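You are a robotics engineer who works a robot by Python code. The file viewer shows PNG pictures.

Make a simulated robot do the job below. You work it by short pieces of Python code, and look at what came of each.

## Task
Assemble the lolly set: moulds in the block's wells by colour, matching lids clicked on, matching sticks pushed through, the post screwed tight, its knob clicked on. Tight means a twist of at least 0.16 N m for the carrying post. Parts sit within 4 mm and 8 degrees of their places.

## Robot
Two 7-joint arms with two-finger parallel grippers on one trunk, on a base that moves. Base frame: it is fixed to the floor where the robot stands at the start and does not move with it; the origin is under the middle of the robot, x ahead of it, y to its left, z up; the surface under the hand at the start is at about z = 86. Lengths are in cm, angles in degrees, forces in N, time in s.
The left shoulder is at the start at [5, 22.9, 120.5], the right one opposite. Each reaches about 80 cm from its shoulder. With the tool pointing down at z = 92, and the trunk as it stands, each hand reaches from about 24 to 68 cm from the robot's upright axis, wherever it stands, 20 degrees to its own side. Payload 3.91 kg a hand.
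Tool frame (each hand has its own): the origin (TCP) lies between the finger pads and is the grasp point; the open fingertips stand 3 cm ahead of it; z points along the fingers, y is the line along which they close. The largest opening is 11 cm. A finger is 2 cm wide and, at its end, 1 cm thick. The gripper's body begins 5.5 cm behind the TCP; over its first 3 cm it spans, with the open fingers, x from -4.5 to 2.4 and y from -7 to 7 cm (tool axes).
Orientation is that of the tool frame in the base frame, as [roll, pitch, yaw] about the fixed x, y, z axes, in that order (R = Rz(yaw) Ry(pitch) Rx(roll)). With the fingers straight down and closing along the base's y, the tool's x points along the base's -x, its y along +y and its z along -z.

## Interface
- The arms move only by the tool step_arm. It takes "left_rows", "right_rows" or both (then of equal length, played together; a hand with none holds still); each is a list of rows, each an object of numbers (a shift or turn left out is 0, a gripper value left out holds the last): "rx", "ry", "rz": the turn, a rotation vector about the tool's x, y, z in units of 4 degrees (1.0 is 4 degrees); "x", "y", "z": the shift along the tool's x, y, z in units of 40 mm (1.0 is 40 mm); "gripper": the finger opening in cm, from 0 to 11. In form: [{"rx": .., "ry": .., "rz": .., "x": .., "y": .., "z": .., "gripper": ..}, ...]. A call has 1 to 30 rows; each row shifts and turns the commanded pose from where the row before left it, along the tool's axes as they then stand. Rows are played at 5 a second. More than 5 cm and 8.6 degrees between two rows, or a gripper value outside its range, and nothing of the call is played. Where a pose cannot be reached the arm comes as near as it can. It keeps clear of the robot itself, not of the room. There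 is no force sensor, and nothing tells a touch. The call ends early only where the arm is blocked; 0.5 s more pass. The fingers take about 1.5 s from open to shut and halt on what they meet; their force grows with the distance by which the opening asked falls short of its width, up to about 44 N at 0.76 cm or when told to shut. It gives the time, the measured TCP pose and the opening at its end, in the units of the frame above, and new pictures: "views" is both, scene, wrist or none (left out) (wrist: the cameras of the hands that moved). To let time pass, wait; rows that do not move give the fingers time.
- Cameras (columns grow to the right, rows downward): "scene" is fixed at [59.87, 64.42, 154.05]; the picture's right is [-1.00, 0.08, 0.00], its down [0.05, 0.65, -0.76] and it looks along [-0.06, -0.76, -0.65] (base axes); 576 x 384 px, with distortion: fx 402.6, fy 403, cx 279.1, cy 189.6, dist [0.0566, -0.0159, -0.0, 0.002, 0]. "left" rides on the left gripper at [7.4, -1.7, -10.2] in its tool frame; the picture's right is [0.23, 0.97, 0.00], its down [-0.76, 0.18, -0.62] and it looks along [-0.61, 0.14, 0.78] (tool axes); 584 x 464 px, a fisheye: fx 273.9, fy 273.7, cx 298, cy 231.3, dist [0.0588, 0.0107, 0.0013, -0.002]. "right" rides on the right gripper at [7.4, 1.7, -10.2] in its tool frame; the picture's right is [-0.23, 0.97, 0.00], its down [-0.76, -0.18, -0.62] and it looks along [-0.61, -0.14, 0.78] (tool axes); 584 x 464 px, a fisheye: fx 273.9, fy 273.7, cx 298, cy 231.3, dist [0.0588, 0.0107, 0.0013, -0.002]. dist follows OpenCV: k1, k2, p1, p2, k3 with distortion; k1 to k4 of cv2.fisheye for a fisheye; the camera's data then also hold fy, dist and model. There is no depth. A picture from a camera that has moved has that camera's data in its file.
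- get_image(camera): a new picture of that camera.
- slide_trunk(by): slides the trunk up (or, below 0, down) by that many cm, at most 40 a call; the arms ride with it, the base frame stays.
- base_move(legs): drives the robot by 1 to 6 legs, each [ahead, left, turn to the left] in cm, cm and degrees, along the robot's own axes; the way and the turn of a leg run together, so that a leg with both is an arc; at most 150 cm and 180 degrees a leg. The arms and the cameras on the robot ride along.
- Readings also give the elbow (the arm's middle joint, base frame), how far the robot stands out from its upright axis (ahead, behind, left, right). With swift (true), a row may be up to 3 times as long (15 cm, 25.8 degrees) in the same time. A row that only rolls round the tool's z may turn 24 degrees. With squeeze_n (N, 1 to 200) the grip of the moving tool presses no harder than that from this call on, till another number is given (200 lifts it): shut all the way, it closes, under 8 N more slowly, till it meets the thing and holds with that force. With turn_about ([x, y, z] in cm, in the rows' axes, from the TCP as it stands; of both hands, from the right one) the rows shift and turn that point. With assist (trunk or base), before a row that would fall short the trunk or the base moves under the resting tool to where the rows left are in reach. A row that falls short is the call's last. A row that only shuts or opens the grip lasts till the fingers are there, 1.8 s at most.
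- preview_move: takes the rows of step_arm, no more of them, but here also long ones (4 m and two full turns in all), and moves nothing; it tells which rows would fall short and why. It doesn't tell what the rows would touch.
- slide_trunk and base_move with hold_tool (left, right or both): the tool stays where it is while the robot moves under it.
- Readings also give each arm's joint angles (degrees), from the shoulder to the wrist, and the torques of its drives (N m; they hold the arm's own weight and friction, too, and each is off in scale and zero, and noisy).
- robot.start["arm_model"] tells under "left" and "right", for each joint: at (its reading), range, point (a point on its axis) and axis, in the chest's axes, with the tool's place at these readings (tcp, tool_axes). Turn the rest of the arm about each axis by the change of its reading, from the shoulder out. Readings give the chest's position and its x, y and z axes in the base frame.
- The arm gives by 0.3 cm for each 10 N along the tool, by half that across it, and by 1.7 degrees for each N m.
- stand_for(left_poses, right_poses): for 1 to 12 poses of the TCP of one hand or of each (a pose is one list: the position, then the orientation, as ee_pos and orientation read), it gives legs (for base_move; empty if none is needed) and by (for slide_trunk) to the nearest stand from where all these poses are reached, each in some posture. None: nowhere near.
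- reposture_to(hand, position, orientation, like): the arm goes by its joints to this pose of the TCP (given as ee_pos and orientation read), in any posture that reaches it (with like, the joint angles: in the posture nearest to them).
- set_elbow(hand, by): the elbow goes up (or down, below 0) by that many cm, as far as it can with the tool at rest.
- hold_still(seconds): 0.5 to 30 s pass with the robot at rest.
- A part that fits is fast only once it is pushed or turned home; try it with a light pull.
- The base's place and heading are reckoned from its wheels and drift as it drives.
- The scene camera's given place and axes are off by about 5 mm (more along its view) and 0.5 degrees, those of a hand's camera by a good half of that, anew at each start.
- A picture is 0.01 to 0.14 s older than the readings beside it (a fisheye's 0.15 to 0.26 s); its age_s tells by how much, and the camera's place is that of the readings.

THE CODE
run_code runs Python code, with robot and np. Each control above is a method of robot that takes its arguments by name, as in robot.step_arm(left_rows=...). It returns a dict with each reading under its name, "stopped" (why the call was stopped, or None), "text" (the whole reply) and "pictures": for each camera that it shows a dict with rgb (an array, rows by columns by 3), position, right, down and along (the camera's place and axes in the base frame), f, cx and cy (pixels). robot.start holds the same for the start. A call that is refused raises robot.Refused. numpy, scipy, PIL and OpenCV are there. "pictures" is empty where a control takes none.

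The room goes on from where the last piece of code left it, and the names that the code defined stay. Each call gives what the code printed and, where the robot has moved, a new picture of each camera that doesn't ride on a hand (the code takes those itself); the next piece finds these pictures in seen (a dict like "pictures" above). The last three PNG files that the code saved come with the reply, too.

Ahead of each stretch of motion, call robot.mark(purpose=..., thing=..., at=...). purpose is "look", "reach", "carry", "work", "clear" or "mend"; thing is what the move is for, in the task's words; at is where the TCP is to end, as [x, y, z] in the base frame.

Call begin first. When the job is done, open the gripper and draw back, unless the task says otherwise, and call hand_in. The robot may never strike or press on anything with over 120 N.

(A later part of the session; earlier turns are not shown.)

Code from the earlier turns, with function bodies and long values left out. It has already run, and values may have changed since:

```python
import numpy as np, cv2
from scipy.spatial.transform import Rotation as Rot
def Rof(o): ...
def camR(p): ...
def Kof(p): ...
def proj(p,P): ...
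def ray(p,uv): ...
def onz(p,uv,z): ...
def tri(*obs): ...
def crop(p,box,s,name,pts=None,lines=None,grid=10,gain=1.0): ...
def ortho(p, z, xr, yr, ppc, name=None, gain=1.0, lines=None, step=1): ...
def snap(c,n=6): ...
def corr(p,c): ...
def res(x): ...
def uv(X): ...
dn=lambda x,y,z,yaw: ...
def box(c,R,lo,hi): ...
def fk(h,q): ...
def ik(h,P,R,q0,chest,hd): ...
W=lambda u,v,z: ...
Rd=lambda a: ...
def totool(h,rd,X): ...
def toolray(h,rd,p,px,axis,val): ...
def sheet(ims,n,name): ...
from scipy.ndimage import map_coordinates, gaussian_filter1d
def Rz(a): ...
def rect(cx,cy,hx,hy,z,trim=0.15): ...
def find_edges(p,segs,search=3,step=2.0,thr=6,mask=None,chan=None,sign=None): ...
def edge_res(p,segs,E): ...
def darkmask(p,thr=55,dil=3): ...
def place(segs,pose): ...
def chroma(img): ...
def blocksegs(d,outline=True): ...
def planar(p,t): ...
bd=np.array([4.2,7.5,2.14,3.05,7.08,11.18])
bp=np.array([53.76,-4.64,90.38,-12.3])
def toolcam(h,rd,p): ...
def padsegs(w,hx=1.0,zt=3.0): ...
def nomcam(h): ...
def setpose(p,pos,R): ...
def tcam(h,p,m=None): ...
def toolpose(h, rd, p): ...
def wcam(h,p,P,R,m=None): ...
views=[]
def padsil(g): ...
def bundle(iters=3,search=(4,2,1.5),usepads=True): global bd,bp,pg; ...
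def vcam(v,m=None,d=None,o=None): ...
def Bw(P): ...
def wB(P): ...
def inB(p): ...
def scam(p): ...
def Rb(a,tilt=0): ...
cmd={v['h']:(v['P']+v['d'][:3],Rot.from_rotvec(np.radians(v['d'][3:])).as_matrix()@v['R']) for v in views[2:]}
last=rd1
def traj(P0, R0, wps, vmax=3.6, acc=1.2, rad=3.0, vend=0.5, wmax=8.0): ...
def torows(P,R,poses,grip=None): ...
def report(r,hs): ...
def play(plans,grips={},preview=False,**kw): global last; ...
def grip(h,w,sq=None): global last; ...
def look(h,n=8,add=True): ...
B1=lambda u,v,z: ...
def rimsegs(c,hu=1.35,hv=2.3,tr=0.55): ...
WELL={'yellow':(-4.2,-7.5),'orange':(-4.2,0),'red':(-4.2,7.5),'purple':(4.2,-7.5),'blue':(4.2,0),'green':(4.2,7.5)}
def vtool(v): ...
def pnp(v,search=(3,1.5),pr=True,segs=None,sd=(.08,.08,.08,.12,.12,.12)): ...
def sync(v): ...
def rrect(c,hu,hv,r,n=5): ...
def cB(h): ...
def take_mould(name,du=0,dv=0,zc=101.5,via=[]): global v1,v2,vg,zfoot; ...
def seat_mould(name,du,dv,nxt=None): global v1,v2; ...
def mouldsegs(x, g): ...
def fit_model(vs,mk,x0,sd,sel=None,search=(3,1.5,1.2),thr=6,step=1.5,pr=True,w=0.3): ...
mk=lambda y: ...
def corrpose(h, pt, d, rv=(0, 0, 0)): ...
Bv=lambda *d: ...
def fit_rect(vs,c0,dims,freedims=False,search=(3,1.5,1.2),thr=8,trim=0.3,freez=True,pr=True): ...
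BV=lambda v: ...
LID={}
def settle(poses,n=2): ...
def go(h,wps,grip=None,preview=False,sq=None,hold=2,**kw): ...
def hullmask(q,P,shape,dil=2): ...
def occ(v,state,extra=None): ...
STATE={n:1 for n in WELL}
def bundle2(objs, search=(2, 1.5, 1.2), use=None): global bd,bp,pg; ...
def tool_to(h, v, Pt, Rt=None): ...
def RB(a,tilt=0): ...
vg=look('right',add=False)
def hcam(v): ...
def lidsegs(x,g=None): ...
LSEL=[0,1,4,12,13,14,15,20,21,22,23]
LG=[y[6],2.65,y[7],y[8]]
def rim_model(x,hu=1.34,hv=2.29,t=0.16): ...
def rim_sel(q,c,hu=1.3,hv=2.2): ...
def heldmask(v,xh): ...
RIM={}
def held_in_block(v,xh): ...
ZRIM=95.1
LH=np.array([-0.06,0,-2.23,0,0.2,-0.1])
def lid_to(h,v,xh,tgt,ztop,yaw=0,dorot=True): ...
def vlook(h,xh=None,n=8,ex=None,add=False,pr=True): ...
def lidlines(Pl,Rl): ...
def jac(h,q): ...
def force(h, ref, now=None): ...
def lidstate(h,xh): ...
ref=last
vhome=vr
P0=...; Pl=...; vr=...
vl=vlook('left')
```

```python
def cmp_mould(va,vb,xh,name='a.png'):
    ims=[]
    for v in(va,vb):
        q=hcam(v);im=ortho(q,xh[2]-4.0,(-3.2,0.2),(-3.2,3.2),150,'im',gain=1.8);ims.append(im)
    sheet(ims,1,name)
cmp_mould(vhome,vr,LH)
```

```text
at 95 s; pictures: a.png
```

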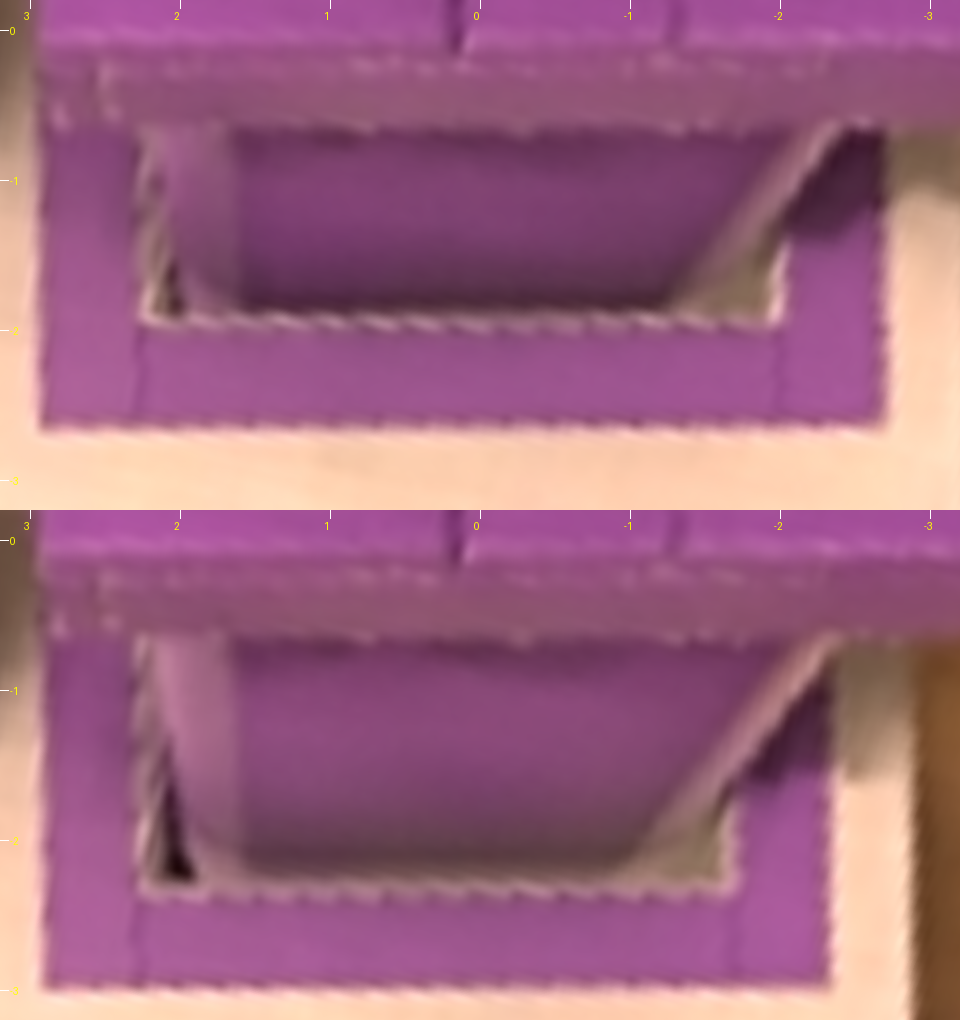

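```python
def body_segs(y,xh):
    # silhouettes and creases of the mould hanging under the lid, hand frame; y: dv, half width change
    S=[]
    for sv in(-1,1):
        f=lambda d,u,w:(xh[0]+u+0.03*d,xh[1]+y[0]+sv*(w+y[1]-0.034*d),xh[2]-0.3-d)
        S.append([f(1.9,-1.34,1.70),f(4.6,-1.34,1.70)])
    return S
def outline(v,xh):
    q=hcam(v);a=ortho(q,xh[2]-4.0,(-1.7,-0.75),(-3.2,3.2),100).astype(float)
    g=np.linalg.norm(gaussian_filter1d(a,2.5,axis=1,order=1),axis=2);return a,g
a0,g0_=outline(vhome,LH);a1,g1_=outline(vr,LH)
ys=3.2-np.arange(g0_.shape[1])/100
from scipy.signal import find_peaks
for row in(5,25,45,65,85):
    for g in(g0_,g1_):
        pr_=g[row-4:row+5].mean(0);pk,_=find_peaks(pr_,height=0.35);print(row,[(round(ys[k],2),round(pr_[k],1)) for k in pk if abs(ys[k])<2.5].__repr__().replace('np.float64',''))
```

```text
5 [((2.34), (1.1)), ((2.25), (4.4)), ((2.04), (0.8)), ((1.65), (1.8)), ((1.43), (0.7)), ((0.82), (0.5)), ((0.45), (0.4)), ((-2.08), (2.1)), ((-2.18), (2.7)), ((-2.29), (7.0))]
5 [((2.44), (0.5)), ((2.32), (3.1)), ((2.25), (1.5)), ((2.17), (3.6)), ((2.04), (1.5)), ((1.66), (2.2)), ((1.43), (0.5)), ((0.91), (0.4)), ((0.82), (0.4)), ((0.28), (0.4)), ((0.13), (0.4)), ((-0.97), (0.5)), ((-1.85), (0.5)), ((-2.09), (2.7)), ((-2.17), (2.6)), ((-2.27), (6.7)), ((-2.4), (1.1))]
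25 [((2.39), (0.8)), ((2.29), (3.7)), ((2.21), (3.3)), ((2.1), (2.7)), ((1.99), (0.9)), ((1.63), (1.1)), ((-1.65), (0.5)), ((-1.71), (0.6)), ((-1.91), (1.8)), ((-2.14), (7.0)), ((-2.37), (0.6))]
25 [((2.37), (1.5)), ((2.28), (3.7)), ((2.13), (2.1)), ((2.01), (1.4)), ((1.65), (1.7)), ((-1.59), (0.5)), ((-1.64), (0.5)), ((-1.91), (2.3)), ((-2.15), (7.8)), ((-2.36), (3.7))]
45 [((2.34), (1.0)), ((2.17), (1.5)), ((2.07), (1.5)), ((1.63), (1.0)), ((-1.53), (0.4)), ((-1.58), (0.4)), ((-1.7), (1.6)), ((-1.78), (1.8)), ((-2.02), (4.9)), ((-2.22), (0.5))]
45 [((2.41), (0.6)), ((2.33), (2.9)), ((2.24), (1.5)), ((2.12), (3.2)), ((1.97), (1.3)), ((1.63), (1.7)), ((1.5), (0.4)), ((-1.52), (0.5)), ((-1.7), (2.2)), ((-1.77), (2.1)), ((-2.01), (7.8)), ((-2.16), (0.7)), ((-2.34), (3.9))]
65 [((2.38), (0.8)), ((2.28), (2.5)), ((2.17), (2.7)), ((2.05), (1.5)), ((1.62), (1.1)), ((-1.28), (0.4)), ((-1.41), (0.4)), ((-1.55), (1.7)), ((-1.67), (1.3)), ((-1.87), (2.9)), ((-2.0), (3.0)), ((-2.08), (2.2)), ((-2.42), (1.5))]
65 [((2.37), (1.1)), ((2.27), (1.8)), ((2.13), (2.3)), ((2.04), (5.1)), ((1.91), (0.7)), ((1.77), (0.4)), ((1.62), (1.6)), ((-1.2), (0.4)), ((-1.37), (0.4)), ((-1.56), (2.2)), ((-1.66), (2.1)), ((-1.85), (6.7)), ((-2.07), (1.3)), ((-2.34), (4.4))]
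85 [((2.29), (1.5)), ((2.1), (6.4)), ((2.01), (3.8)), ((1.88), (1.2)), ((1.6), (1.3)), ((1.38), (0.5)), ((-1.22), (0.6)), ((-1.42), (1.8)), ((-1.7), (0.6)), ((-1.8), (0.9)), ((-1.94), (8.0)), ((-2.03), (7.1))]
85 [((2.41), (0.5)), ((2.32), (2.1)), ((2.21), (4.0)), ((2.1), (2.4)), ((2.02), (4.3)), ((1.63), (1.3)), ((-1.22), (0.5)), ((-1.41), (2.1)), ((-1.63), (4.3)), ((-1.74), (2.0)), ((-2.02), (3.1)), ((-2.33), (6.4)), ((-2.43), (2.6))]
at 95 s; pictures: none, as the robot has not moved
```

```python
def release_lid(h,v,xh,name):
    w=WELL[name]
    go(h,[lid_to(h,v,xh,(w[0]+.02,w[1]),95.25,dorot=False)],vmax=0.6,acc=0.3,vend=0.15,hold=1)
    print('F',force(h,ref))
    m=cB(h);robot.mark(purpose='clear',thing=name+' lid',at=B1(m[0],m[1],m[2]+4).round(1).tolist())
    grip(h,last[h+'_width']+1.3);STATE[name]=2
def hover_lid(h,name,via,a,zh=92.5,op=6.6,**kw):
    global vh
    L=LID[name];robot.mark(purpose='reach',thing=name+' lid',at=B1(L[0],L[1],89.1).round(1).tolist())
    go(h,via+[(B1(L[0],L[1],zh+3),Rb(a)),(B1(L[0],L[1],zh),None)],grip=op,**kw)
    v=look(h,add=False);vh=v;P,R=vtool(v);q=inB(vcam(v))
    x=fit_model([(q,None)],lambda y:lidsegs(np.r_[y[:3],0,0,y[3]]),[L[0],L[1],86.92,a],[.5,.5,.05,3],sel=[[0,1,2,3,4,12,13,14,15]],thr=3,search=(4,2,1.2),step=1)
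    LID[name]=x;print('tool',P.round(2))
    crop(q,(220,100,380,230),6,'a.png',gain=1.6,lines=lidsegs(np.r_[x[:3],0,0,x[3]])[[0,1,2,3,4,12,13,14,15]])
release_lid('right',vr,LH,'purple')
m=cB('right')
hover_lid('right','yellow',[(B1(m[0],m[1],101),None),(B1(3.2,-28,101),None)],LID['yellow'][3],rad=3)
```

```text
t=96.5 right B [ 4.26 -7.59 97.64] err [-0.04 -0.11  0.13] [ 0.2 -0.2 -0.1] w 5.2 q [78, 23, -81, 96, -101, 94, -107] tq [11.23, 0.6, 6.0, 0.45, 0.07, 0.24, -0.03] chest z 120.66 
F [1.4 0.4 2.6]
t=97.1 right B [ 4.09 -7.53 97.48] err [-0.22 -0.06 -0.03] [ 0.2 -0.2 -0.1] w 6.53 q [78, 23, -81, 96, -101, 94, -107] tq [11.65, 0.3, 7.61, -0.03, 0.04, 0.12, -0.09] chest z 120.65 
t=100.4 right B [  3.11 -36.79  92.6 ] err [ 0.19 -0.21  0.1 ] [ 0.2  0.2 -0.2] w 6.53 q [67, 67, -78, 103, -100, 83, -147] tq [7.9, 4.9, 7.08, -0.25, 0.01, 0.01, -0.15] chest z 120.65 
fit [  3.   -36.51  86.99   4.61] [361] [np.float64(0.11)]
tool [  3.22 -36.7   92.68]
at 100 s; pictures: scene, a.png
```

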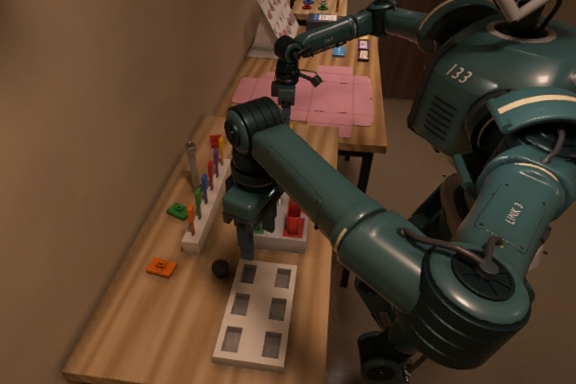

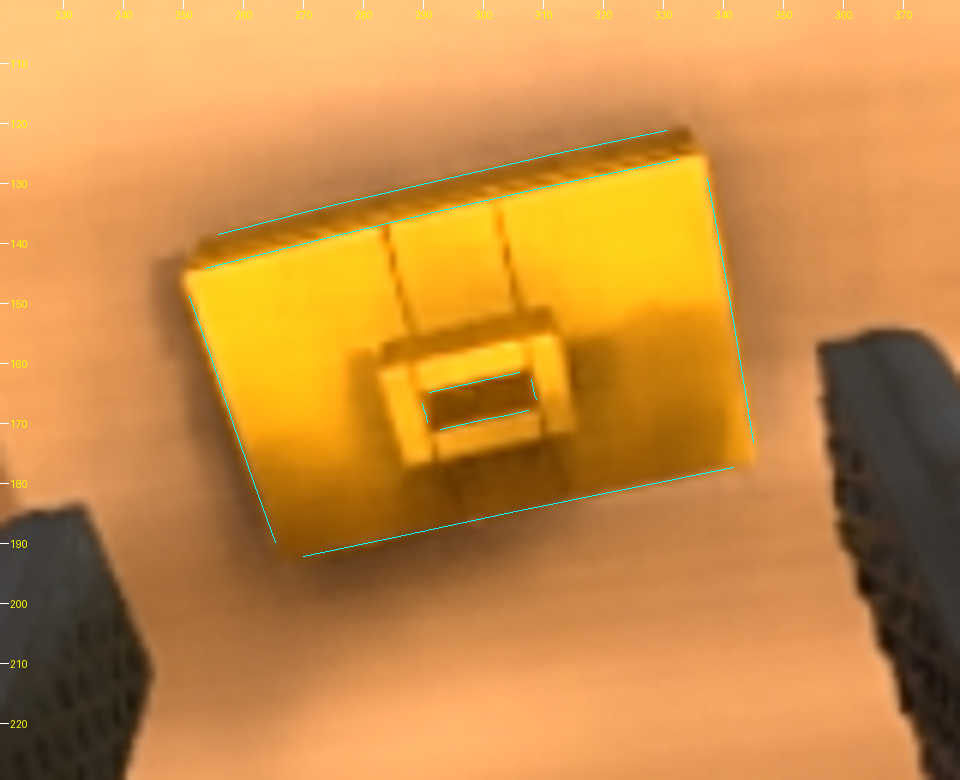

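```python
def edgemask(p): return cv2.dilate((p['rgb'].max(2)<4).astype(np.uint8),np.ones((9,9)))>0
def fit_rim(n,vs):
    w=WELL[n];print(n,end=' ')
    return fit_model([(q,m) for q,m in vs],rim_model,[*w,95.1,0],[.2,.2,.02,1],sel=[rim_sel(q,w) for q,m in vs],search=(2,1.2,1),thr=4,step=1)
VRa=(inB(vcam(views[20])),None);VLa=(inB(vcam(vl)),None)
for n in['yellow','orange','red','blue','green']:
    fit_rim(n,[VLa]);fit_rim(n,[VRa]);RIM[n]=fit_rim(n,[VRa,VLa])
def grasp_lid(h,name,a=None,tilt=0):
    global LH,vg
    L=LID[name];a=L[3] if a is None else a
    Pt=np.array([L[0],L[1],L[2]+2.2]);Pd=tool_to(h,vh,Pt)[0]
    robot.mark(purpose='reach',thing=name+' lid',at=B1(*Pt).round(1).tolist())
    Pd[:2]=0.65*Pd[:2]+0.35*B1(*Pt)[:2]
    go(h,[(Pd,Rb(a))],vmax=1.5,acc=0.7,vend=0.3,hold=0)
    grip(h,0,sq=35);vg=look(h,add=False)
    LH=fit_model([(hcam(vg),None)],lidsegs,[0,0,-2.23,0,0,0],[.3,.1,.1,.3,.3,1],sel=[LSEL],thr=3,search=(5,2.5,1.2),step=1)
def carry_lid(h,name,via,a=0,**kw):
    global vr,LH,ref,Pl
    t=RIM[name];Rw=Rb(a);Pt=np.array([t[0],t[1],ZRIM+1.04+0.45])-Rz(a)@LH[:3]
    robot.mark(purpose='carry',thing=name+' lid',at=B1(Pt[0],Pt[1],97.6).round(1).tolist())
    go(h,via+[(B1(Pt[0],Pt[1],101.5),Rw),(B1(*Pt),None)],vend=0.3,**kw);ref=last
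    v=look(h,add=False)
    LH=fit_model([(hcam(v),None)],lidsegs,LH,[.1,.1,.05,.5,.5,1],sel=[LSEL],thr=3,search=(3,1.2),step=1)
    vr,Pl=lidstate(h,LH)
    crop(inB(vcam(vr)),(200,90,400,250),5,'a.png',gain=1.6,lines=[rrect((t[0],t[1],95.1),1.34,2.29,.6)])
grasp_lid('right','yellow')
m=cB('right')
carry_lid('right','yellow',[(B1(m[0],m[1],95),None),(B1(-2,-17,101.5),Rb(1))],rad=4,vmax=3.2)
```

```text
yellow fit [-4.25 -7.63 95.1  -2.65] [41] [np.float64(0.21)]
yellow fit [-4.16 -7.55 94.87  0.39] [133] [np.float64(0.15)]
yellow fit [-4.16 -7.55 94.87  0.34] [133, 48] [np.float64(0.14), np.float64(0.2)]
orange fit [-4.21 -0.1  95.09  0.18] [66] [np.float64(0.17)]
orange fit [-4.16 -0.   95.05 -0.3 ] [75] [np.float64(0.07)]
orange fit [-4.160e+00 -3.000e-02  9.515e+01 -3.000e-01] [75, 59] [np.float64(0.1), np.float64(0.31)]
red fit [-4.180e+00  7.660e+00  9.523e+01  1.000e-02] [84] [np.float64(0.07)]
red fit [-4.14  7.51 94.99  0.14] [56] [np.float64(0.04)]
red fit [-4.14  7.48 95.02  0.12] [56, 84] [np.float64(0.06), np.float64(0.18)]
blue fit [ 4.2  -0.1  95.1  -0.71] [62] [np.float64(0.09)]
blue fit [ 4.250e+00  7.000e-02  9.486e+01 -5.000e-02] [127] [np.float64(0.16)]
blue fit [ 4.150e+00 -2.000e-02  9.515e+01 -9.000e-02] [126, 63] [np.float64(0.19), np.float64(0.15)]
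green fit [ 4.21  7.52 95.09 -0.12] [75] [np.float64(0.11)]
green fit [4.330e+00 7.910e+00 9.461e+01 1.000e-02] [115] [np.float64(0.1)]
green fit [ 4.18  7.54 95.12 -0.13] [115, 74] [np.float64(0.34), np.float64(0.13)]
t=101.7 right B [  2.96 -36.56  89.07] err [ 0.15 -0.14  0.06] [ 0.2  0.2 -0.1] w 6.53 q [64, 66, -80, 101, -103, 79, -146] tq [8.93, 4.14, 6.6, -0.42, -0.05, 0.12, -0.04] chest z 120.65 
t=102.6 right B [  2.96 -36.56  89.08] err [ 0.15 -0.14  0.07] [ 0.2  0.2 -0.1] w 5.22 q [64, 66, -80, 101, -103, 79, -146] tq [8.76, 5.02, 7.07, 0.21, 0.05, 0.13, -0.12] chest z 120.65 
fit [ 0.04 -0.02 -2.13 -0.4  -0.2  -0.11] [360] [np.float64(0.11)]
t=106.3 right B [-4.07 -7.65 98.69] err [ 0.14 -0.12 -0.03] [0.3 0.2 0.2] w 5.22 q [76, 27, -80, 114, -100, 98, -93] tq [10.74, 0.47, 6.84, 0.25, 0.07, 0.08, -0.12] chest z 120.61 
fit [ 0.04 -0.   -2.14 -0.62  0.14 -0.2 ] [364] [np.float64(0.1)]
fit [ 0.04 -0.   -2.14 -0.68  0.13 -0.23] [364] [np.float64(0.09)]
lid [-4.04 -7.6  96.48] [-0.33  0.32  0.05] tool-cmd [ 0.13 -0.07 -0.1 ] F [0. 0. 0.]
at 106 s; pictures: scene, a.png
```

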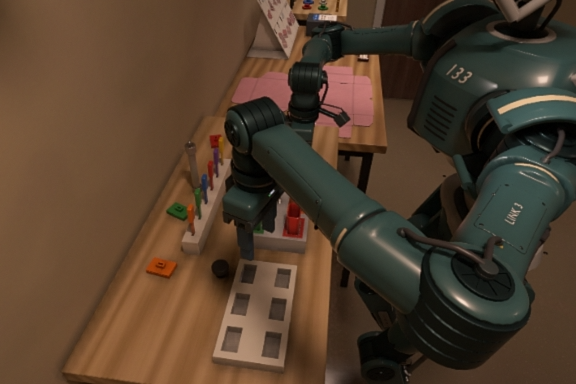

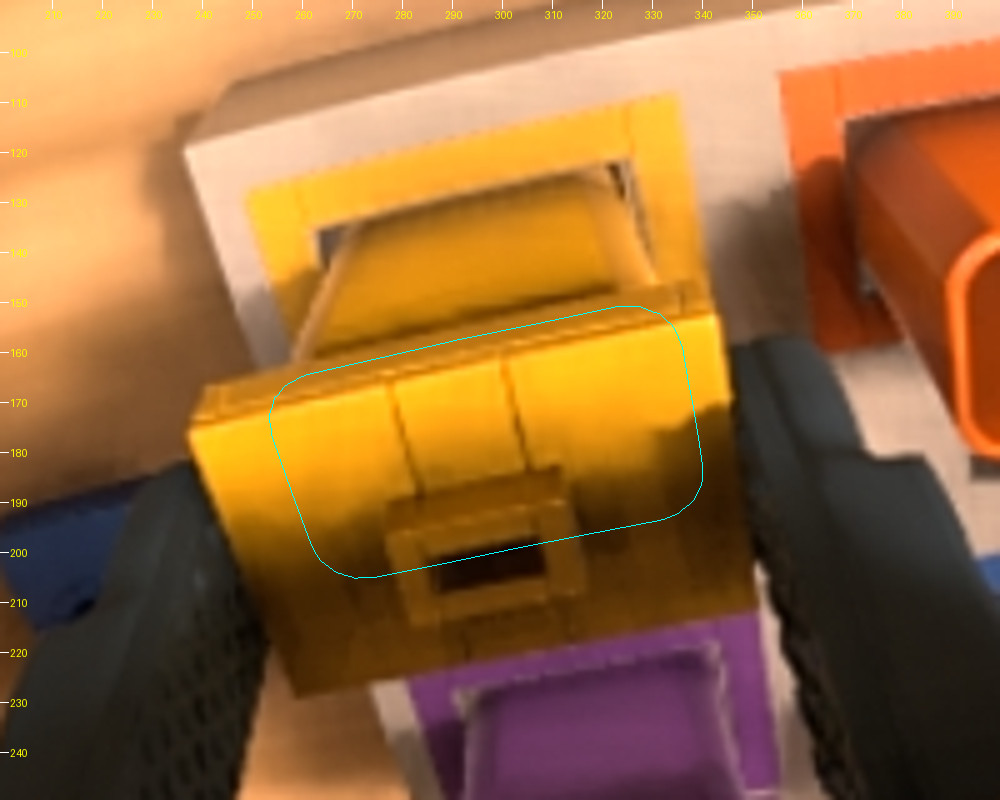

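```python
def press_lid(h,name,t,extra=(0,0)):
    global vr,Pl,vhome
    robot.mark(purpose='work',thing=name+' lid',at=B1(t[0],t[1],97.6).round(1).tolist())
    P0,R0_=cmd[h];d=np.array(t[:2])-Pl[:2]+extra;z0=Pl[2]
    pl=traj(P0,R0_,[(P0+Bv(d[0],d[1],-0.1),None)],vmax=0.15,acc=0.15,vend=0.1)
    pl=settle(pl,1);pl+=traj(*pl[-1],[(P0+Bv(d[0],d[1],95.1-z0),None)],vmax=0.25,acc=0.2,vend=0.15)
    play({h:settle(pl)});vr,Pl=lidstate(h,LH)
    if Pl[2]>95.75: return False
    return home_lid(h,name)
def shift_test(va,vb,xh):
    out=[]
    for v in(va,vb): out.append(outline(v,xh)[0])
    ys=3.2-np.arange(out[0].shape[1])/100;res=[]
    g=[np.linalg.norm(gaussian_filter1d(a,3,axis=1,order=1),axis=2)[10:60] for a in out]
    return g
def home_lid(h,name):
    global vr,Pl,vhome
    P0,R0_=cmd[h];go(h,[(P0+Bv(0,0,-0.7),None)],vmax=0.3,acc=0.25,vend=0.15)
    vr,Pl=lidstate(h,LH);vhome=vr
    if Pl[2]>95.55: return False
    P0,R0_=cmd[h];go(h,[(P0+Bv(0,0,2.2),None)],vmax=0.5,acc=0.3,vend=0.2)
    vr,Pl=lidstate(h,LH);cmp_mould(vhome,vr,LH);return True
print(press_lid('right','yellow',(-4.18,-7.53)))
```

```text
t=108.6 right B [-4.36 -7.44 98.28] err [-0.02  0.03  0.94] [ 0.  -0.4  0.2] w 5.22 q [76, 26, -81, 114, -101, 97, -92] tq [5.5, 0.62, 1.46, -1.07, -0.22, -0.68, -0.09] chest z 120.46 
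fit [ 0.04 -0.   -2.13 -0.62  0.3  -0.18] [365] [np.float64(0.1)]
lid [-4.25 -7.44 96.06] [-0.62 -0.29  0.02] tool-cmd [0.03 0.03 0.85] F [-1.8 -3.7 19.9]
False
at 109 s; pictures: scene
```

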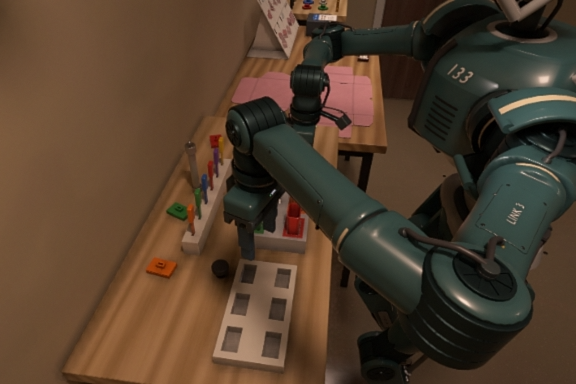

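```python
def creases(c,w=1.70,k=0.034):
    S=[]
    for sv in(-1,1):
        f=lambda d:(-1.34+0.03*d,sv*(w-k*d),-d)
        S.append([f(1.5),f(4.3)])
    return place(S,c)
def body_sil(q,c,r=0.59,k=0.034,ku=0.03):
    # silhouette lines of the rounded near corners as seen from q
    S=[]
    for sv in(-1,1):
        L_=[]
        for d in(1.5,4.3):
            cc=place([(-1.34+ku*d+r,sv*(2.29-k*d-r),-d)],c)[0];o=q['position']-cc;a=np.arctan2(o[1],o[0]);b=np.arccos(r/np.hypot(o[0],o[1]))
            cand=[cc+r*np.array([np.cos(a+s_*b),np.sin(a+s_*b),0]) for s_ in(-1,1)];L_.append(max(cand,key=lambda p_:sv*p_[1]))
        S.append(L_)
    return np.array(S)
A2=inB(vcam(vr));c=(-4.18,-7.53,95.1,0)
crop(A2,(235,105,355,185),9,'a.png',gain=1.6,lines=np.r_[creases(c),body_sil(A2,c)])
ortho(VRa[0],95.1,(-6.2,-2.2),(-10.5,2.8),80,'b.png',gain=1.3,lines=[rrect((-4.18,-7.53,95.1),1.34,2.29,.6),rrect((-4.18,0,95.1),1.34,2.29,.6)])
ortho(VLa[0],95.1,(-6.2,-2.2),(-10.5,2.8),80,'c.png',gain=1.3,lines=[rrect((-4.18,-7.53,95.1),1.34,2.29,.6),rrect((-4.18,0,95.1),1.34,2.29,.6)])
```

```text
at 109 s; pictures: a.png, b.png, c.png
```

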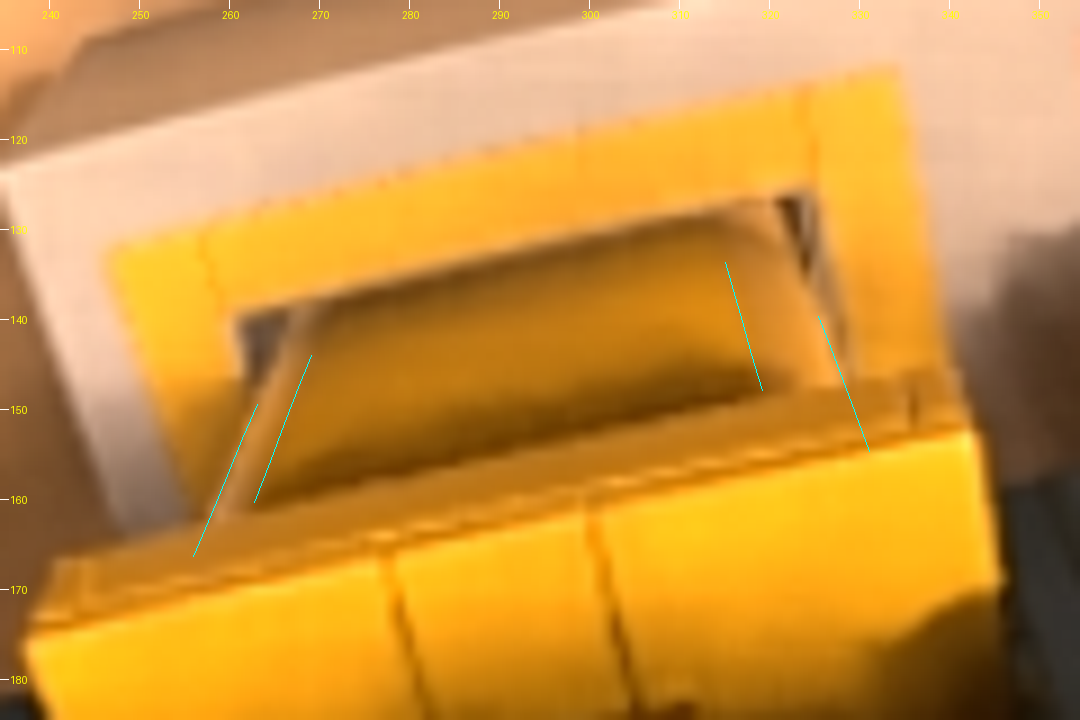

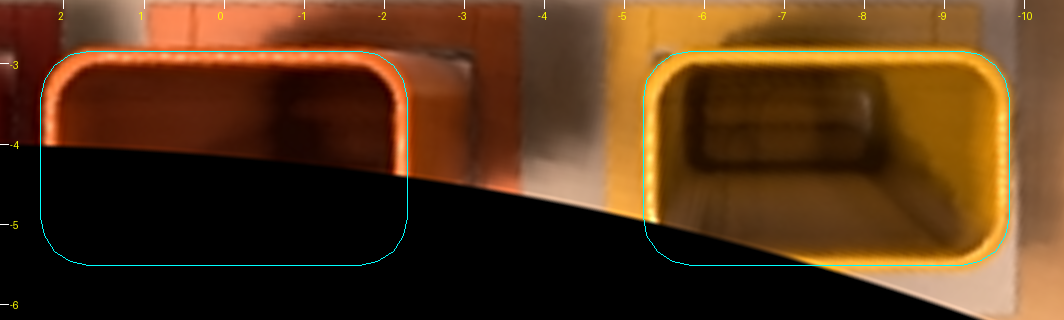

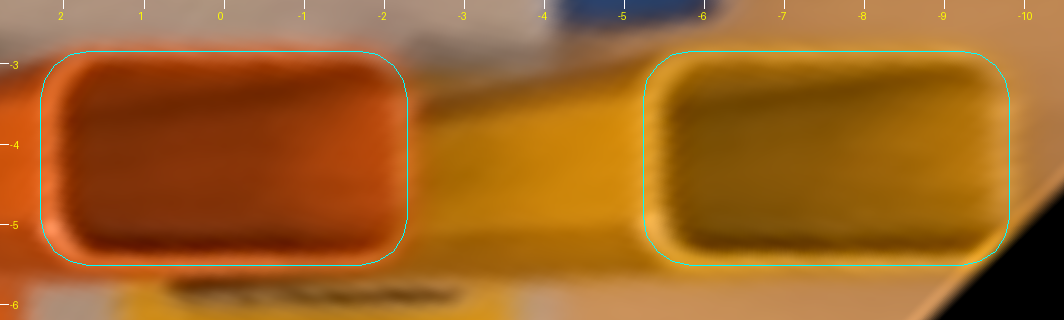

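```python
robot.mark(purpose='mend',thing='yellow lid',at=B1(-4.2,-7.54,97.6).round(1).tolist())
P0,R0_=cmd['right']
go('right',[(P0+Bv(0,0,0.95),None),(P0+Bv(0.07,-0.10,1.1),None)],vmax=0.4,acc=0.3,vend=0.1,rad=0.05)
vr,Pl=lidstate('right',LH)
```

```text
t=110.1 right B [-4.3  -7.65 98.48] err [-0.03 -0.09  0.04] [ 0.3 -0.1  0.2] w 5.22 q [76, 27, -81, 114, -100, 98, -92] tq [10.53, 0.66, 6.87, -0.08, 0.0, 0.02, -0.1] chest z 120.47 
fit [ 0.04 -0.   -2.13 -0.57  0.23 -0.15] [364] [np.float64(0.09)]
lid [-4.18 -7.58 96.23] [-0.41  0.07  0.08] tool-cmd [ 0.05 -0.02 -0.08] F [-0.7 -0.2  0.6]
at 110 s; pictures: scene
```

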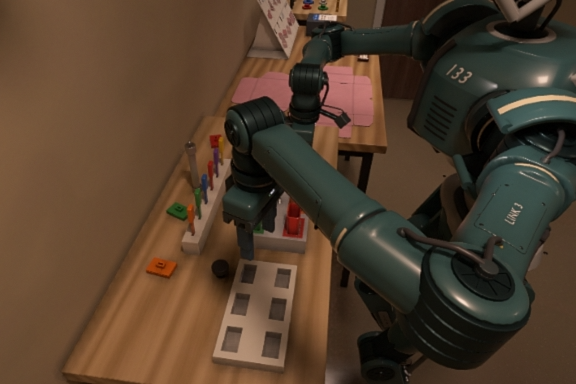

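```python
robot.mark(purpose='work',thing='yellow lid',at=B1(-4.2,-7.54,97.6).round(1).tolist())
P0,R0_=cmd['right']
go('right',[(P0+Bv(0,0,-0.75),None)],vmax=0.25,acc=0.15,vend=0.15)
vr,Pl=lidstate('right',LH)
```

```text
t=111.4 right B [-4.27 -7.65 97.66] err [ 0.   -0.08 -0.03] [ 0.3 -0.1  0.2] w 5.22 q [75, 27, -81, 114, -101, 97, -92] tq [10.4, -0.19, 6.71, 0.45, 0.0, 0.24, -0.03] chest z 120.48 
fit [ 0.03 -0.   -2.1  -0.19  0.1  -0.  ] [361] [np.float64(0.11)]
lid [-4.18 -7.63 95.47] [-0.36  0.1   0.04] tool-cmd [ 0.04 -0.07 -0.09] F [0.3 0.3 0.2]
at 111 s; pictures: scene
```

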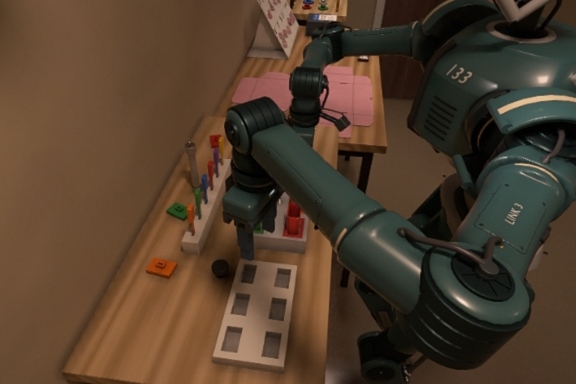

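```python
def home_lid(h,name):
    global vr,Pl,vhome
    P0,R0_=cmd[h];zc=Pl[2]-(vtool(vr)[0][2]-cB(h)[2]+0.08)
    go(h,[(P0+Bv(0,0,94.35-zc),None)],vmax=0.3,acc=0.25,vend=0.15)
    vr,Pl=lidstate(h,LH);vhome=vr
    if Pl[2]>95.55: return False
    P0,R0_=cmd[h];go(h,[(P0+Bv(0,0,2.2),None)],vmax=0.5,acc=0.3,vend=0.2)
    vr,Pl=lidstate(h,LH);cmp_mould(vhome,vr,LH);return True
print(home_lid('right','yellow'))
```

```text
t=112.9 right B [-4.28 -7.49 97.6 ] err [-0.    0.07  1.03] [ 0.3 -0.4  0.3] w 5.22 q [75, 27, -82, 114, -102, 96, -93] tq [5.04, 0.48, 0.11, -1.14, 0.02, 0.0, -0.05] chest z 120.44 
fit [ 0.03  0.   -2.1   0.04  0.14  0.11] [365] [np.float64(0.11)]
lid [-4.2  -7.53 95.29] [-0.31 -0.28  0.06] tool-cmd [0.02 0.03 0.86] F [-0.3 -0.7 22. ]
t=114.6 right B [-4.33 -7.59 98.79] err [-0.05 -0.02  0.02] [0.3 0.  0.2] w 5.22 q [76, 27, -80, 115, -100, 98, -92] tq [11.02, -0.21, 6.83, 0.08, 0.0, 0.4, -0.09] chest z 120.38 
fit [ 0.04 -0.   -2.12 -0.46  0.26 -0.12] [365] [np.float64(0.11)]
lid [-4.27 -7.61 96.54] [-0.28  0.07  0.02] tool-cmd [-0.04 -0.05 -0.09] F [-0.1  1.1 -0.5]
True
at 115 s; pictures: scene, a.png
```

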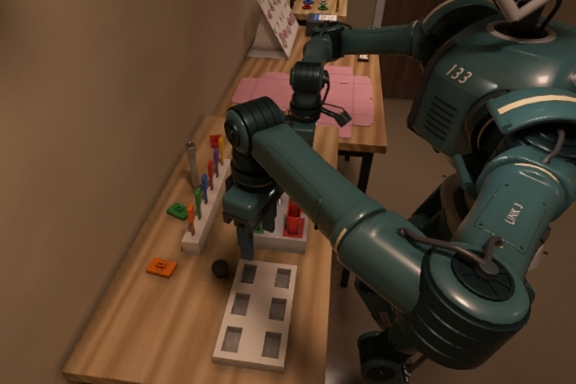

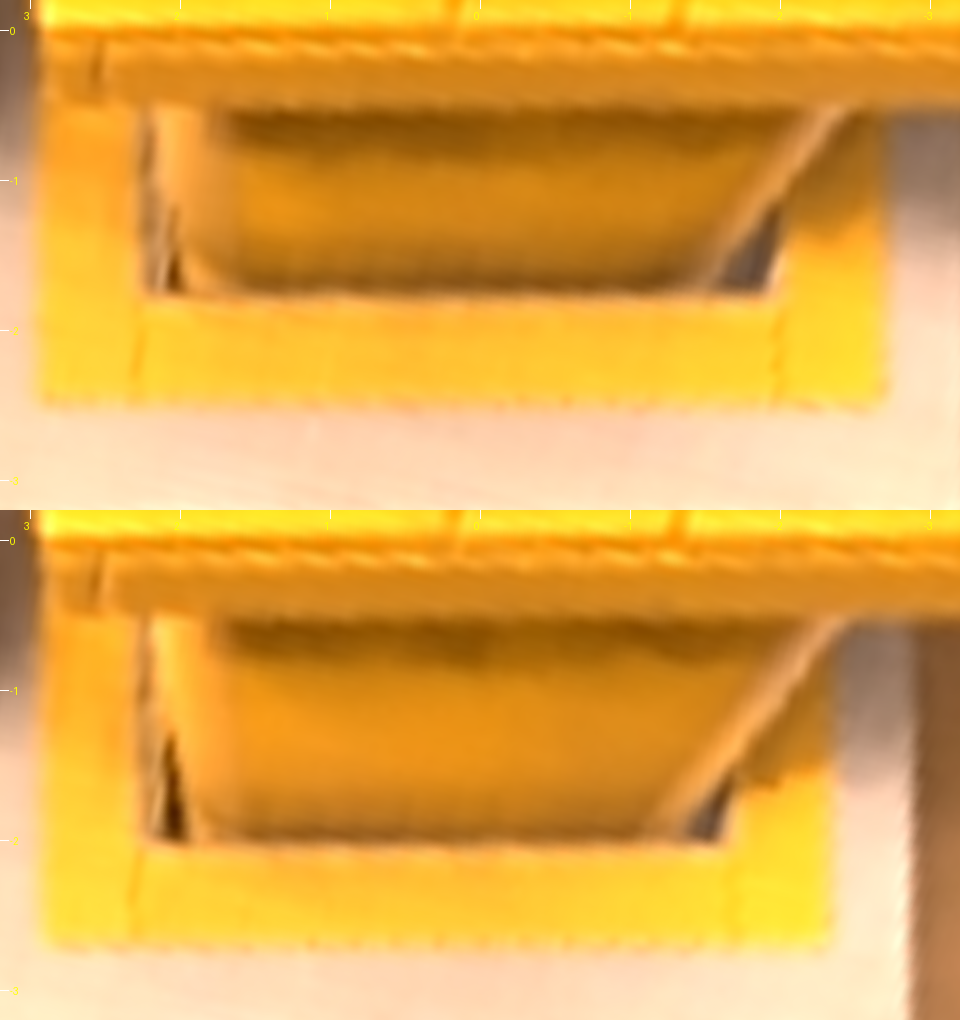

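```python
def held_test(va,vb,xh):
    o=[]
    for v in(va,vb):
        q=hcam(v);mk=lambda y:np.r_[creases((xh[0],y[0],y[1],0)),body_sil(q,(xh[0],y[0],y[1],0))]
        m=hullmask(q,lidsegs(xh).reshape(-1,3),v['mask'].shape,1)
        o.append(fit_model([(q,m)],mk,[xh[1],xh[2]-0.3],[.2,2],thr=2,search=(2,1.5,1.2),step=0.7,pr=False))
    d=vtool(vb)[1].T@(vtool(va)[0]-vtool(vb)[0])*[-1,1,-1]
    print('mould moved in hand (v,z):',(o[1]-o[0]).round(2),' if left behind:',d[1:].round(2))
held_test(vhome,vr,LH)
release_lid('right',vr,LH,'yellow')
m=cB('right');L=LID['red']
wp=[(B1(m[0],m[1],101),None),(B1(8,-19,101),Rb(8)),(B1(L[0]-3,L[1]+1,100),Rb(17))]
go('right',wp+[(B1(L[0],L[1],92.5),Rb(L[3])),(B1(L[0],L[1],89.1),None)],preview=True)
print(ik('right',B1(L[0],L[1],89.1),Rb(L[3]),np.array(last['right_joint angles']),np.array(last['chest position']),-10.73))
```

```text
mould moved in hand (v,z): [ 0.02 -0.21]  if left behind: [ 0.07 -1.25]
t=115.9 right B [-4.39 -7.55 97.44] err [-0.2  -0.09 -0.03] [ 0.3 -0.2  0.3] w 5.22 q [75, 26, -82, 114, -102, 97, -92] tq [10.07, 0.32, 6.15, 0.58, 0.02, 0.03, -0.07] chest z 120.38 
F [ 0.4 -0.3  2. ]
t=116.5 right B [-4.41 -7.55 97.44] err [-0.22 -0.1  -0.03] [ 0.2 -0.2  0.3] w 6.49 q [75, 26, -82, 114, -102, 97, -92] tq [10.49, -0.2, 6.93, 0.02, 0.02, 0.12, -0.09] chest z 120.38 
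18 right hand would fall short: row 12, 13, 14 (row 12: joint 7 at its end (1 is at the shoulder); short by 0.7 cm and 0.0 degrees; another posture of the arm reaches the last pose; with assist the robot looks for a place from which the rows are in reach)
(array([  82.2847358 ,   27.0946109 , -100.52830939,   52.29741167,
        -90.02761469,   72.77411504, -169.        ]), np.float64(3.4352563341593294))
at 117 s; pictures: scene
```

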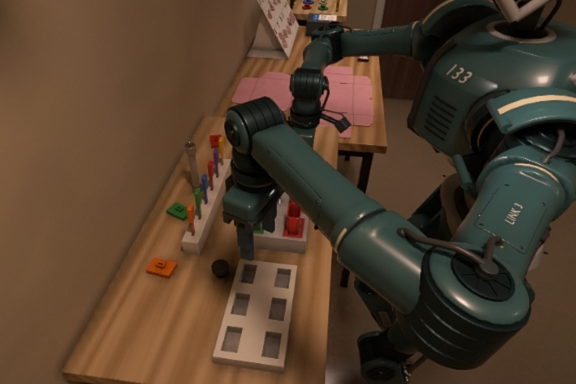

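```python
def lid_vis(q,x):
    hu,hv,th,bh=LG;Rm=Rot.from_rotvec(np.radians(x[3:6])).as_matrix();o=Rm.T@(q['position']-x[:3])
    sel=[0,1,2,3,12,13,14,15]
    for k,c in enumerate([o[0]<-hu-2,o[0]>hu+2,o[1]<-hv-2,o[1]>hv+2]):
        if c: sel.append(4+k)
    return sel
def fit_lid_hand(v,x0,sd=(.1,.1,.05,.5,.5,1),search=(3,1.2),pr=True):
    q=hcam(v);return fit_model([(q,None)],lidsegs,x0,sd,sel=[lid_vis(q,np.array(x0,float))],thr=3,search=search,step=1,pr=pr)
def hover_lid(h,name,via,a,zh=92.5,op=6.6,tilt=0,**kw):
    global vh
    L=LID[name];robot.mark(purpose='reach',thing=name+' lid',at=B1(L[0],L[1],89.1).round(1).tolist())
    go(h,via+[(B1(L[0],L[1],zh+3),Rb(a,tilt)),(B1(L[0],L[1],zh),None)],grip=op,**kw)
    v=look(h,add=False);vh=v;P,R=vtool(v);q=inB(vcam(v));f6=lambda y:np.r_[y[:3],0,0,y[3]];x0=np.array([L[0],L[1],86.95,L[3]]);sel=lid_vis(q,f6(x0))
    x=fit_model([(q,None)],lambda y:lidsegs(f6(y)),x0,[.5,.5,.05,3],sel=[sel],thr=3,search=(5,2.5,1.2),step=1)
    LID[name]=x;print('tool',P.round(2))
    crop(q,(220,90,380,230),6,'a.png',gain=1.6,lines=lidsegs(f6(x))[sel])
m=cB('right');L=LID['red']
wp=[(B1(m[0],m[1],101),None),(B1(8,-19,101),Rb(-35)),(B1(L[0]-2,L[1]+1,100),Rb(-66))]
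go('right',wp+[(B1(L[0],L[1],92.5),Rb(L[3]-90)),(B1(L[0],L[1],89.1),None)],preview=True)
```

```text
19 every row is in reach
at 117 s; pictures: scene
```

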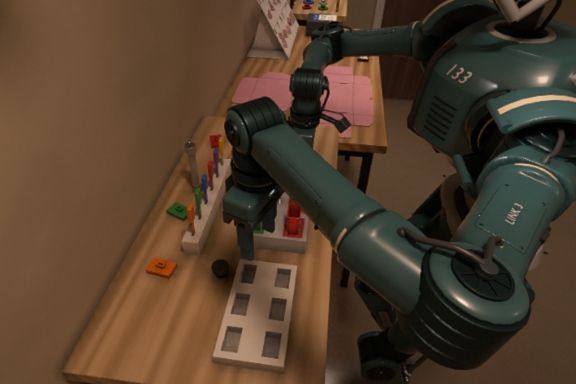

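```python
def late(w,k=4): return lambda i,n,Q:(w if i>=k else None)
hover_lid('right','red',wp,L[3]-90,op=late(4.9),rad=3)
```

```text
t=120.2 right B [ 22.89 -27.27  92.41] err [ 0.01  0.3  -0.09] [ 0.1 -0.2  0.4] w 4.91 q [77, 21, -77, 37, -104, 85, -93] tq [15.44, 1.25, 4.85, 0.61, 0.03, 0.09, -0.06] chest z 120.38 
fit [ 22.92 -27.68  86.92  20.66] [320] [np.float64(0.13)]
tool [ 22.96 -27.39  92.45]
at 120 s; pictures: scene, a.png
```

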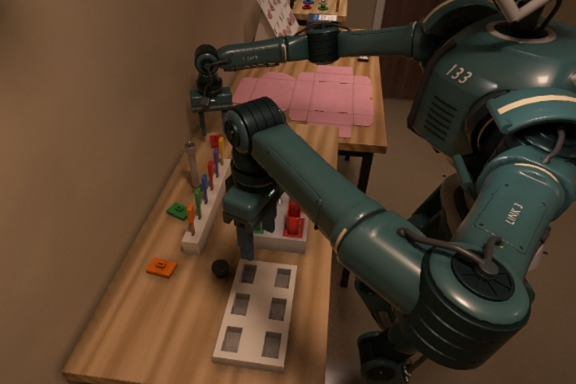

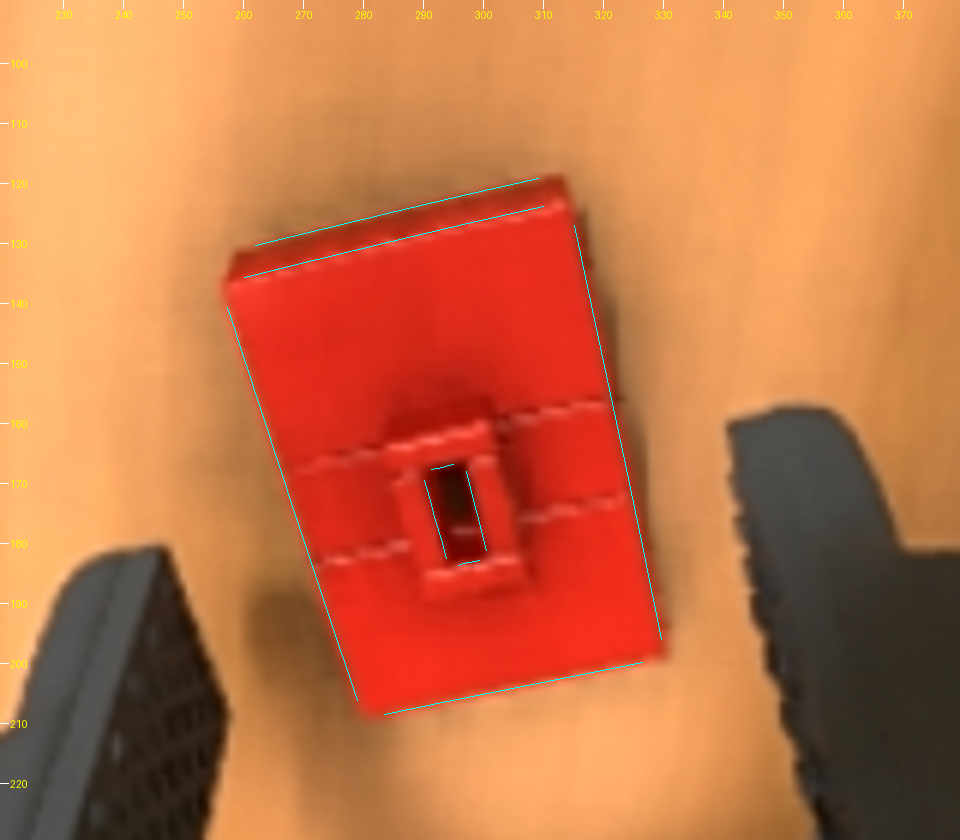

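```python
VRb=(inB(vcam(vhome)),None);VRc=(inB(vcam(vr)),None)
ims=[]
for n in['red','orange','blue','green']:
    w=WELL[n]
    for q,_ in(VLa,VRa,VRc): ims.append(ortho(q,95.1,(w[0]-1.9,w[0]+1.9),(w[1]-2.9,w[1]+2.9),70,'im',gain=1.5,lines=[rrect((*w,95.1),1.34,2.29,.6)]))
sheet(ims,3,'a.png')
```

```text
at 120 s; pictures: a.png
```

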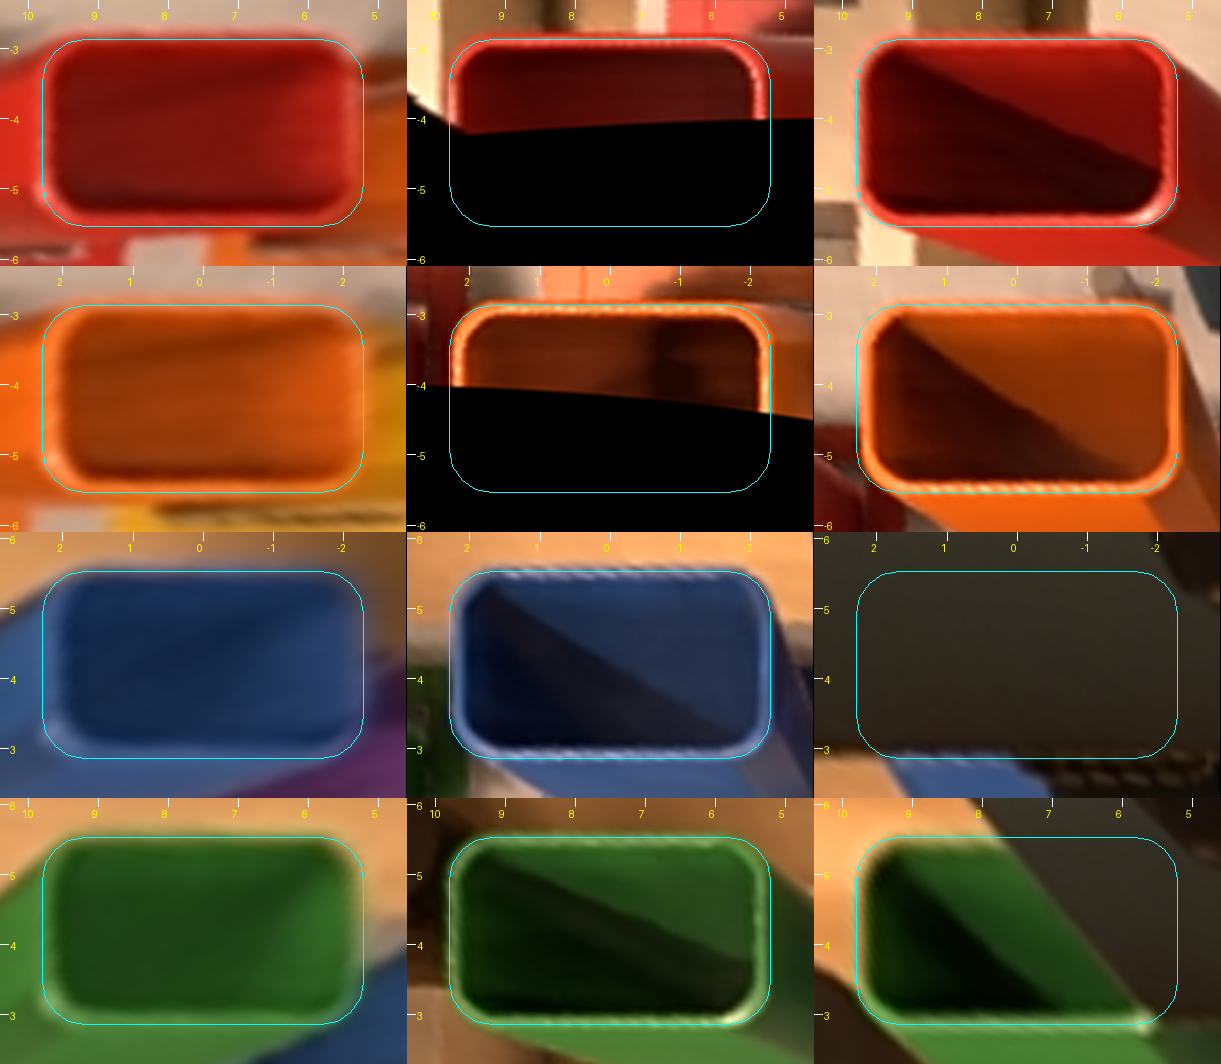

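```python
RIM.update(red=(-4.16,7.54),orange=(-4.18,-0.05),blue=(4.2,-0.02),green=(4.22,7.55))
def grasp_lid(h,name,yawh=0,tilt=0):
    global LH,vg
    L=LID[name];a=L[3]-yawh
    Pt=np.array([L[0],L[1],L[2]+2.22]);Pd=tool_to(h,vh,Pt)[0]
    robot.mark(purpose='reach',thing=name+' lid',at=B1(*Pt).round(1).tolist())
    Pd[:2]=0.75*Pd[:2]+0.25*B1(*Pt)[:2]
    go(h,[(Pd,Rb(a,tilt))],vmax=1.5,acc=0.7,vend=0.3,hold=0)
    grip(h,0,sq=35);vg=look(h,add=False)
    LH=fit_lid_hand(vg,[0,0,-2.2,0,0,yawh],(.3,.1,.1,.3,.3,1),(5,2.5,1.2))
def lidstate(h,xh):
    v=vlook(h,xh,pr=False);Pl,Rl=held_in_block(v,xh)
    y=fit_lid_hand(v,xh,(.1,.1,.1,1,1,1),(2.5,1.2))
    print('lid',Pl.round(2),Rot.from_matrix(Rl).as_euler('xyz',degrees=True).round(2),'tool-cmd',(vtool(v)[0]-cB(h)).round(2),'pnp d',v['d'].round(2),'F',force(h,ref));return v,Pl
def carry_lid(h,name,via,a=0,gap=0.4,**kw):
    global vr,LH,ref,Pl
    t=RIM[name];Rw=Rb(a);Pt=np.array([t[0],t[1],ZRIM+1.04+gap])-Rz(a)@LH[:3]
    robot.mark(purpose='carry',thing=name+' lid',at=B1(Pt[0],Pt[1],97.6).round(1).tolist())
    go(h,via+[(B1(Pt[0],Pt[1],101.5),Rw),(B1(*Pt),None)],vend=0.3,**kw);ref=last
    v=look(h,add=False);LH=fit_lid_hand(v,LH)
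    vr,Pl=lidstate(h,LH);q=inB(vcam(vr))
    crop(q,(200,70,400,250),5,'a.png',gain=1.6,lines=[rrect((t[0],t[1],95.1),1.34,2.29,.6)]+list(place(blocksegs(bd,False),(0,0,bp[2],0))))
grasp_lid('right','red',90)
m=cB('right')
carry_lid('right','red',[(B1(m[0],m[1],96),None),(B1(10,-21,101.6),Rb(-80)),(B1(-2,-3,101.6),Rb(-90))],a=-90,rad=4,vmax=3.2)
```

```text
t=121.5 right B [ 22.82 -27.69  89.16] err [-0.04  0.12 -0.03] [ 0.1 -0.2  0.1] w 4.91 q [75, 19, -77, 33, -104, 82, -96] tq [14.68, 1.22, 4.04, 0.5, 0.07, 0.07, -0.03] chest z 120.38 
t=122.5 right B [ 22.82 -27.71  89.15] err [-0.05  0.11 -0.04] [ 0.1 -0.2  0.1] w 3.44 q [74, 19, -77, 33, -104, 82, -96] tq [14.9, 0.47, 4.09, -0.3, 0.0, 0.11, -0.07] chest z 120.38 
fit [-1.500e-01 -2.000e-02 -2.210e+00 -4.000e-01 -5.000e-02  9.018e+01] [385] [np.float64(0.11)]
t=127.2 right B [-4.08  7.22 98.66] err [ 0.06 -0.17 -0.09] [0.1 0.  0.1] w 3.43 q [79, -1, -84, 90, -101, 96, 2] tq [11.61, -0.68, 7.49, 0.46, 0.02, 0.12, -0.08] chest z 120.34 
fit [-1.40e-01 -2.00e-02 -2.23e+00 -2.40e-01  2.40e-01  9.01e+01] [381] [np.float64(0.13)]
fit [-1.400e-01 -2.000e-02 -2.230e+00 -2.600e-01  2.600e-01  9.011e+01] [382] [np.float64(0.13)]
lid [-4.01  7.43 96.33] [0.01 0.27 0.24] tool-cmd [ 0.15 -0.1  -0.2 ] pnp d [ 0.04  0.05 -0.16 -0.07  0.02  0.03] F [0. 0. 0.]
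at 127 s; pictures: scene, a.png
```

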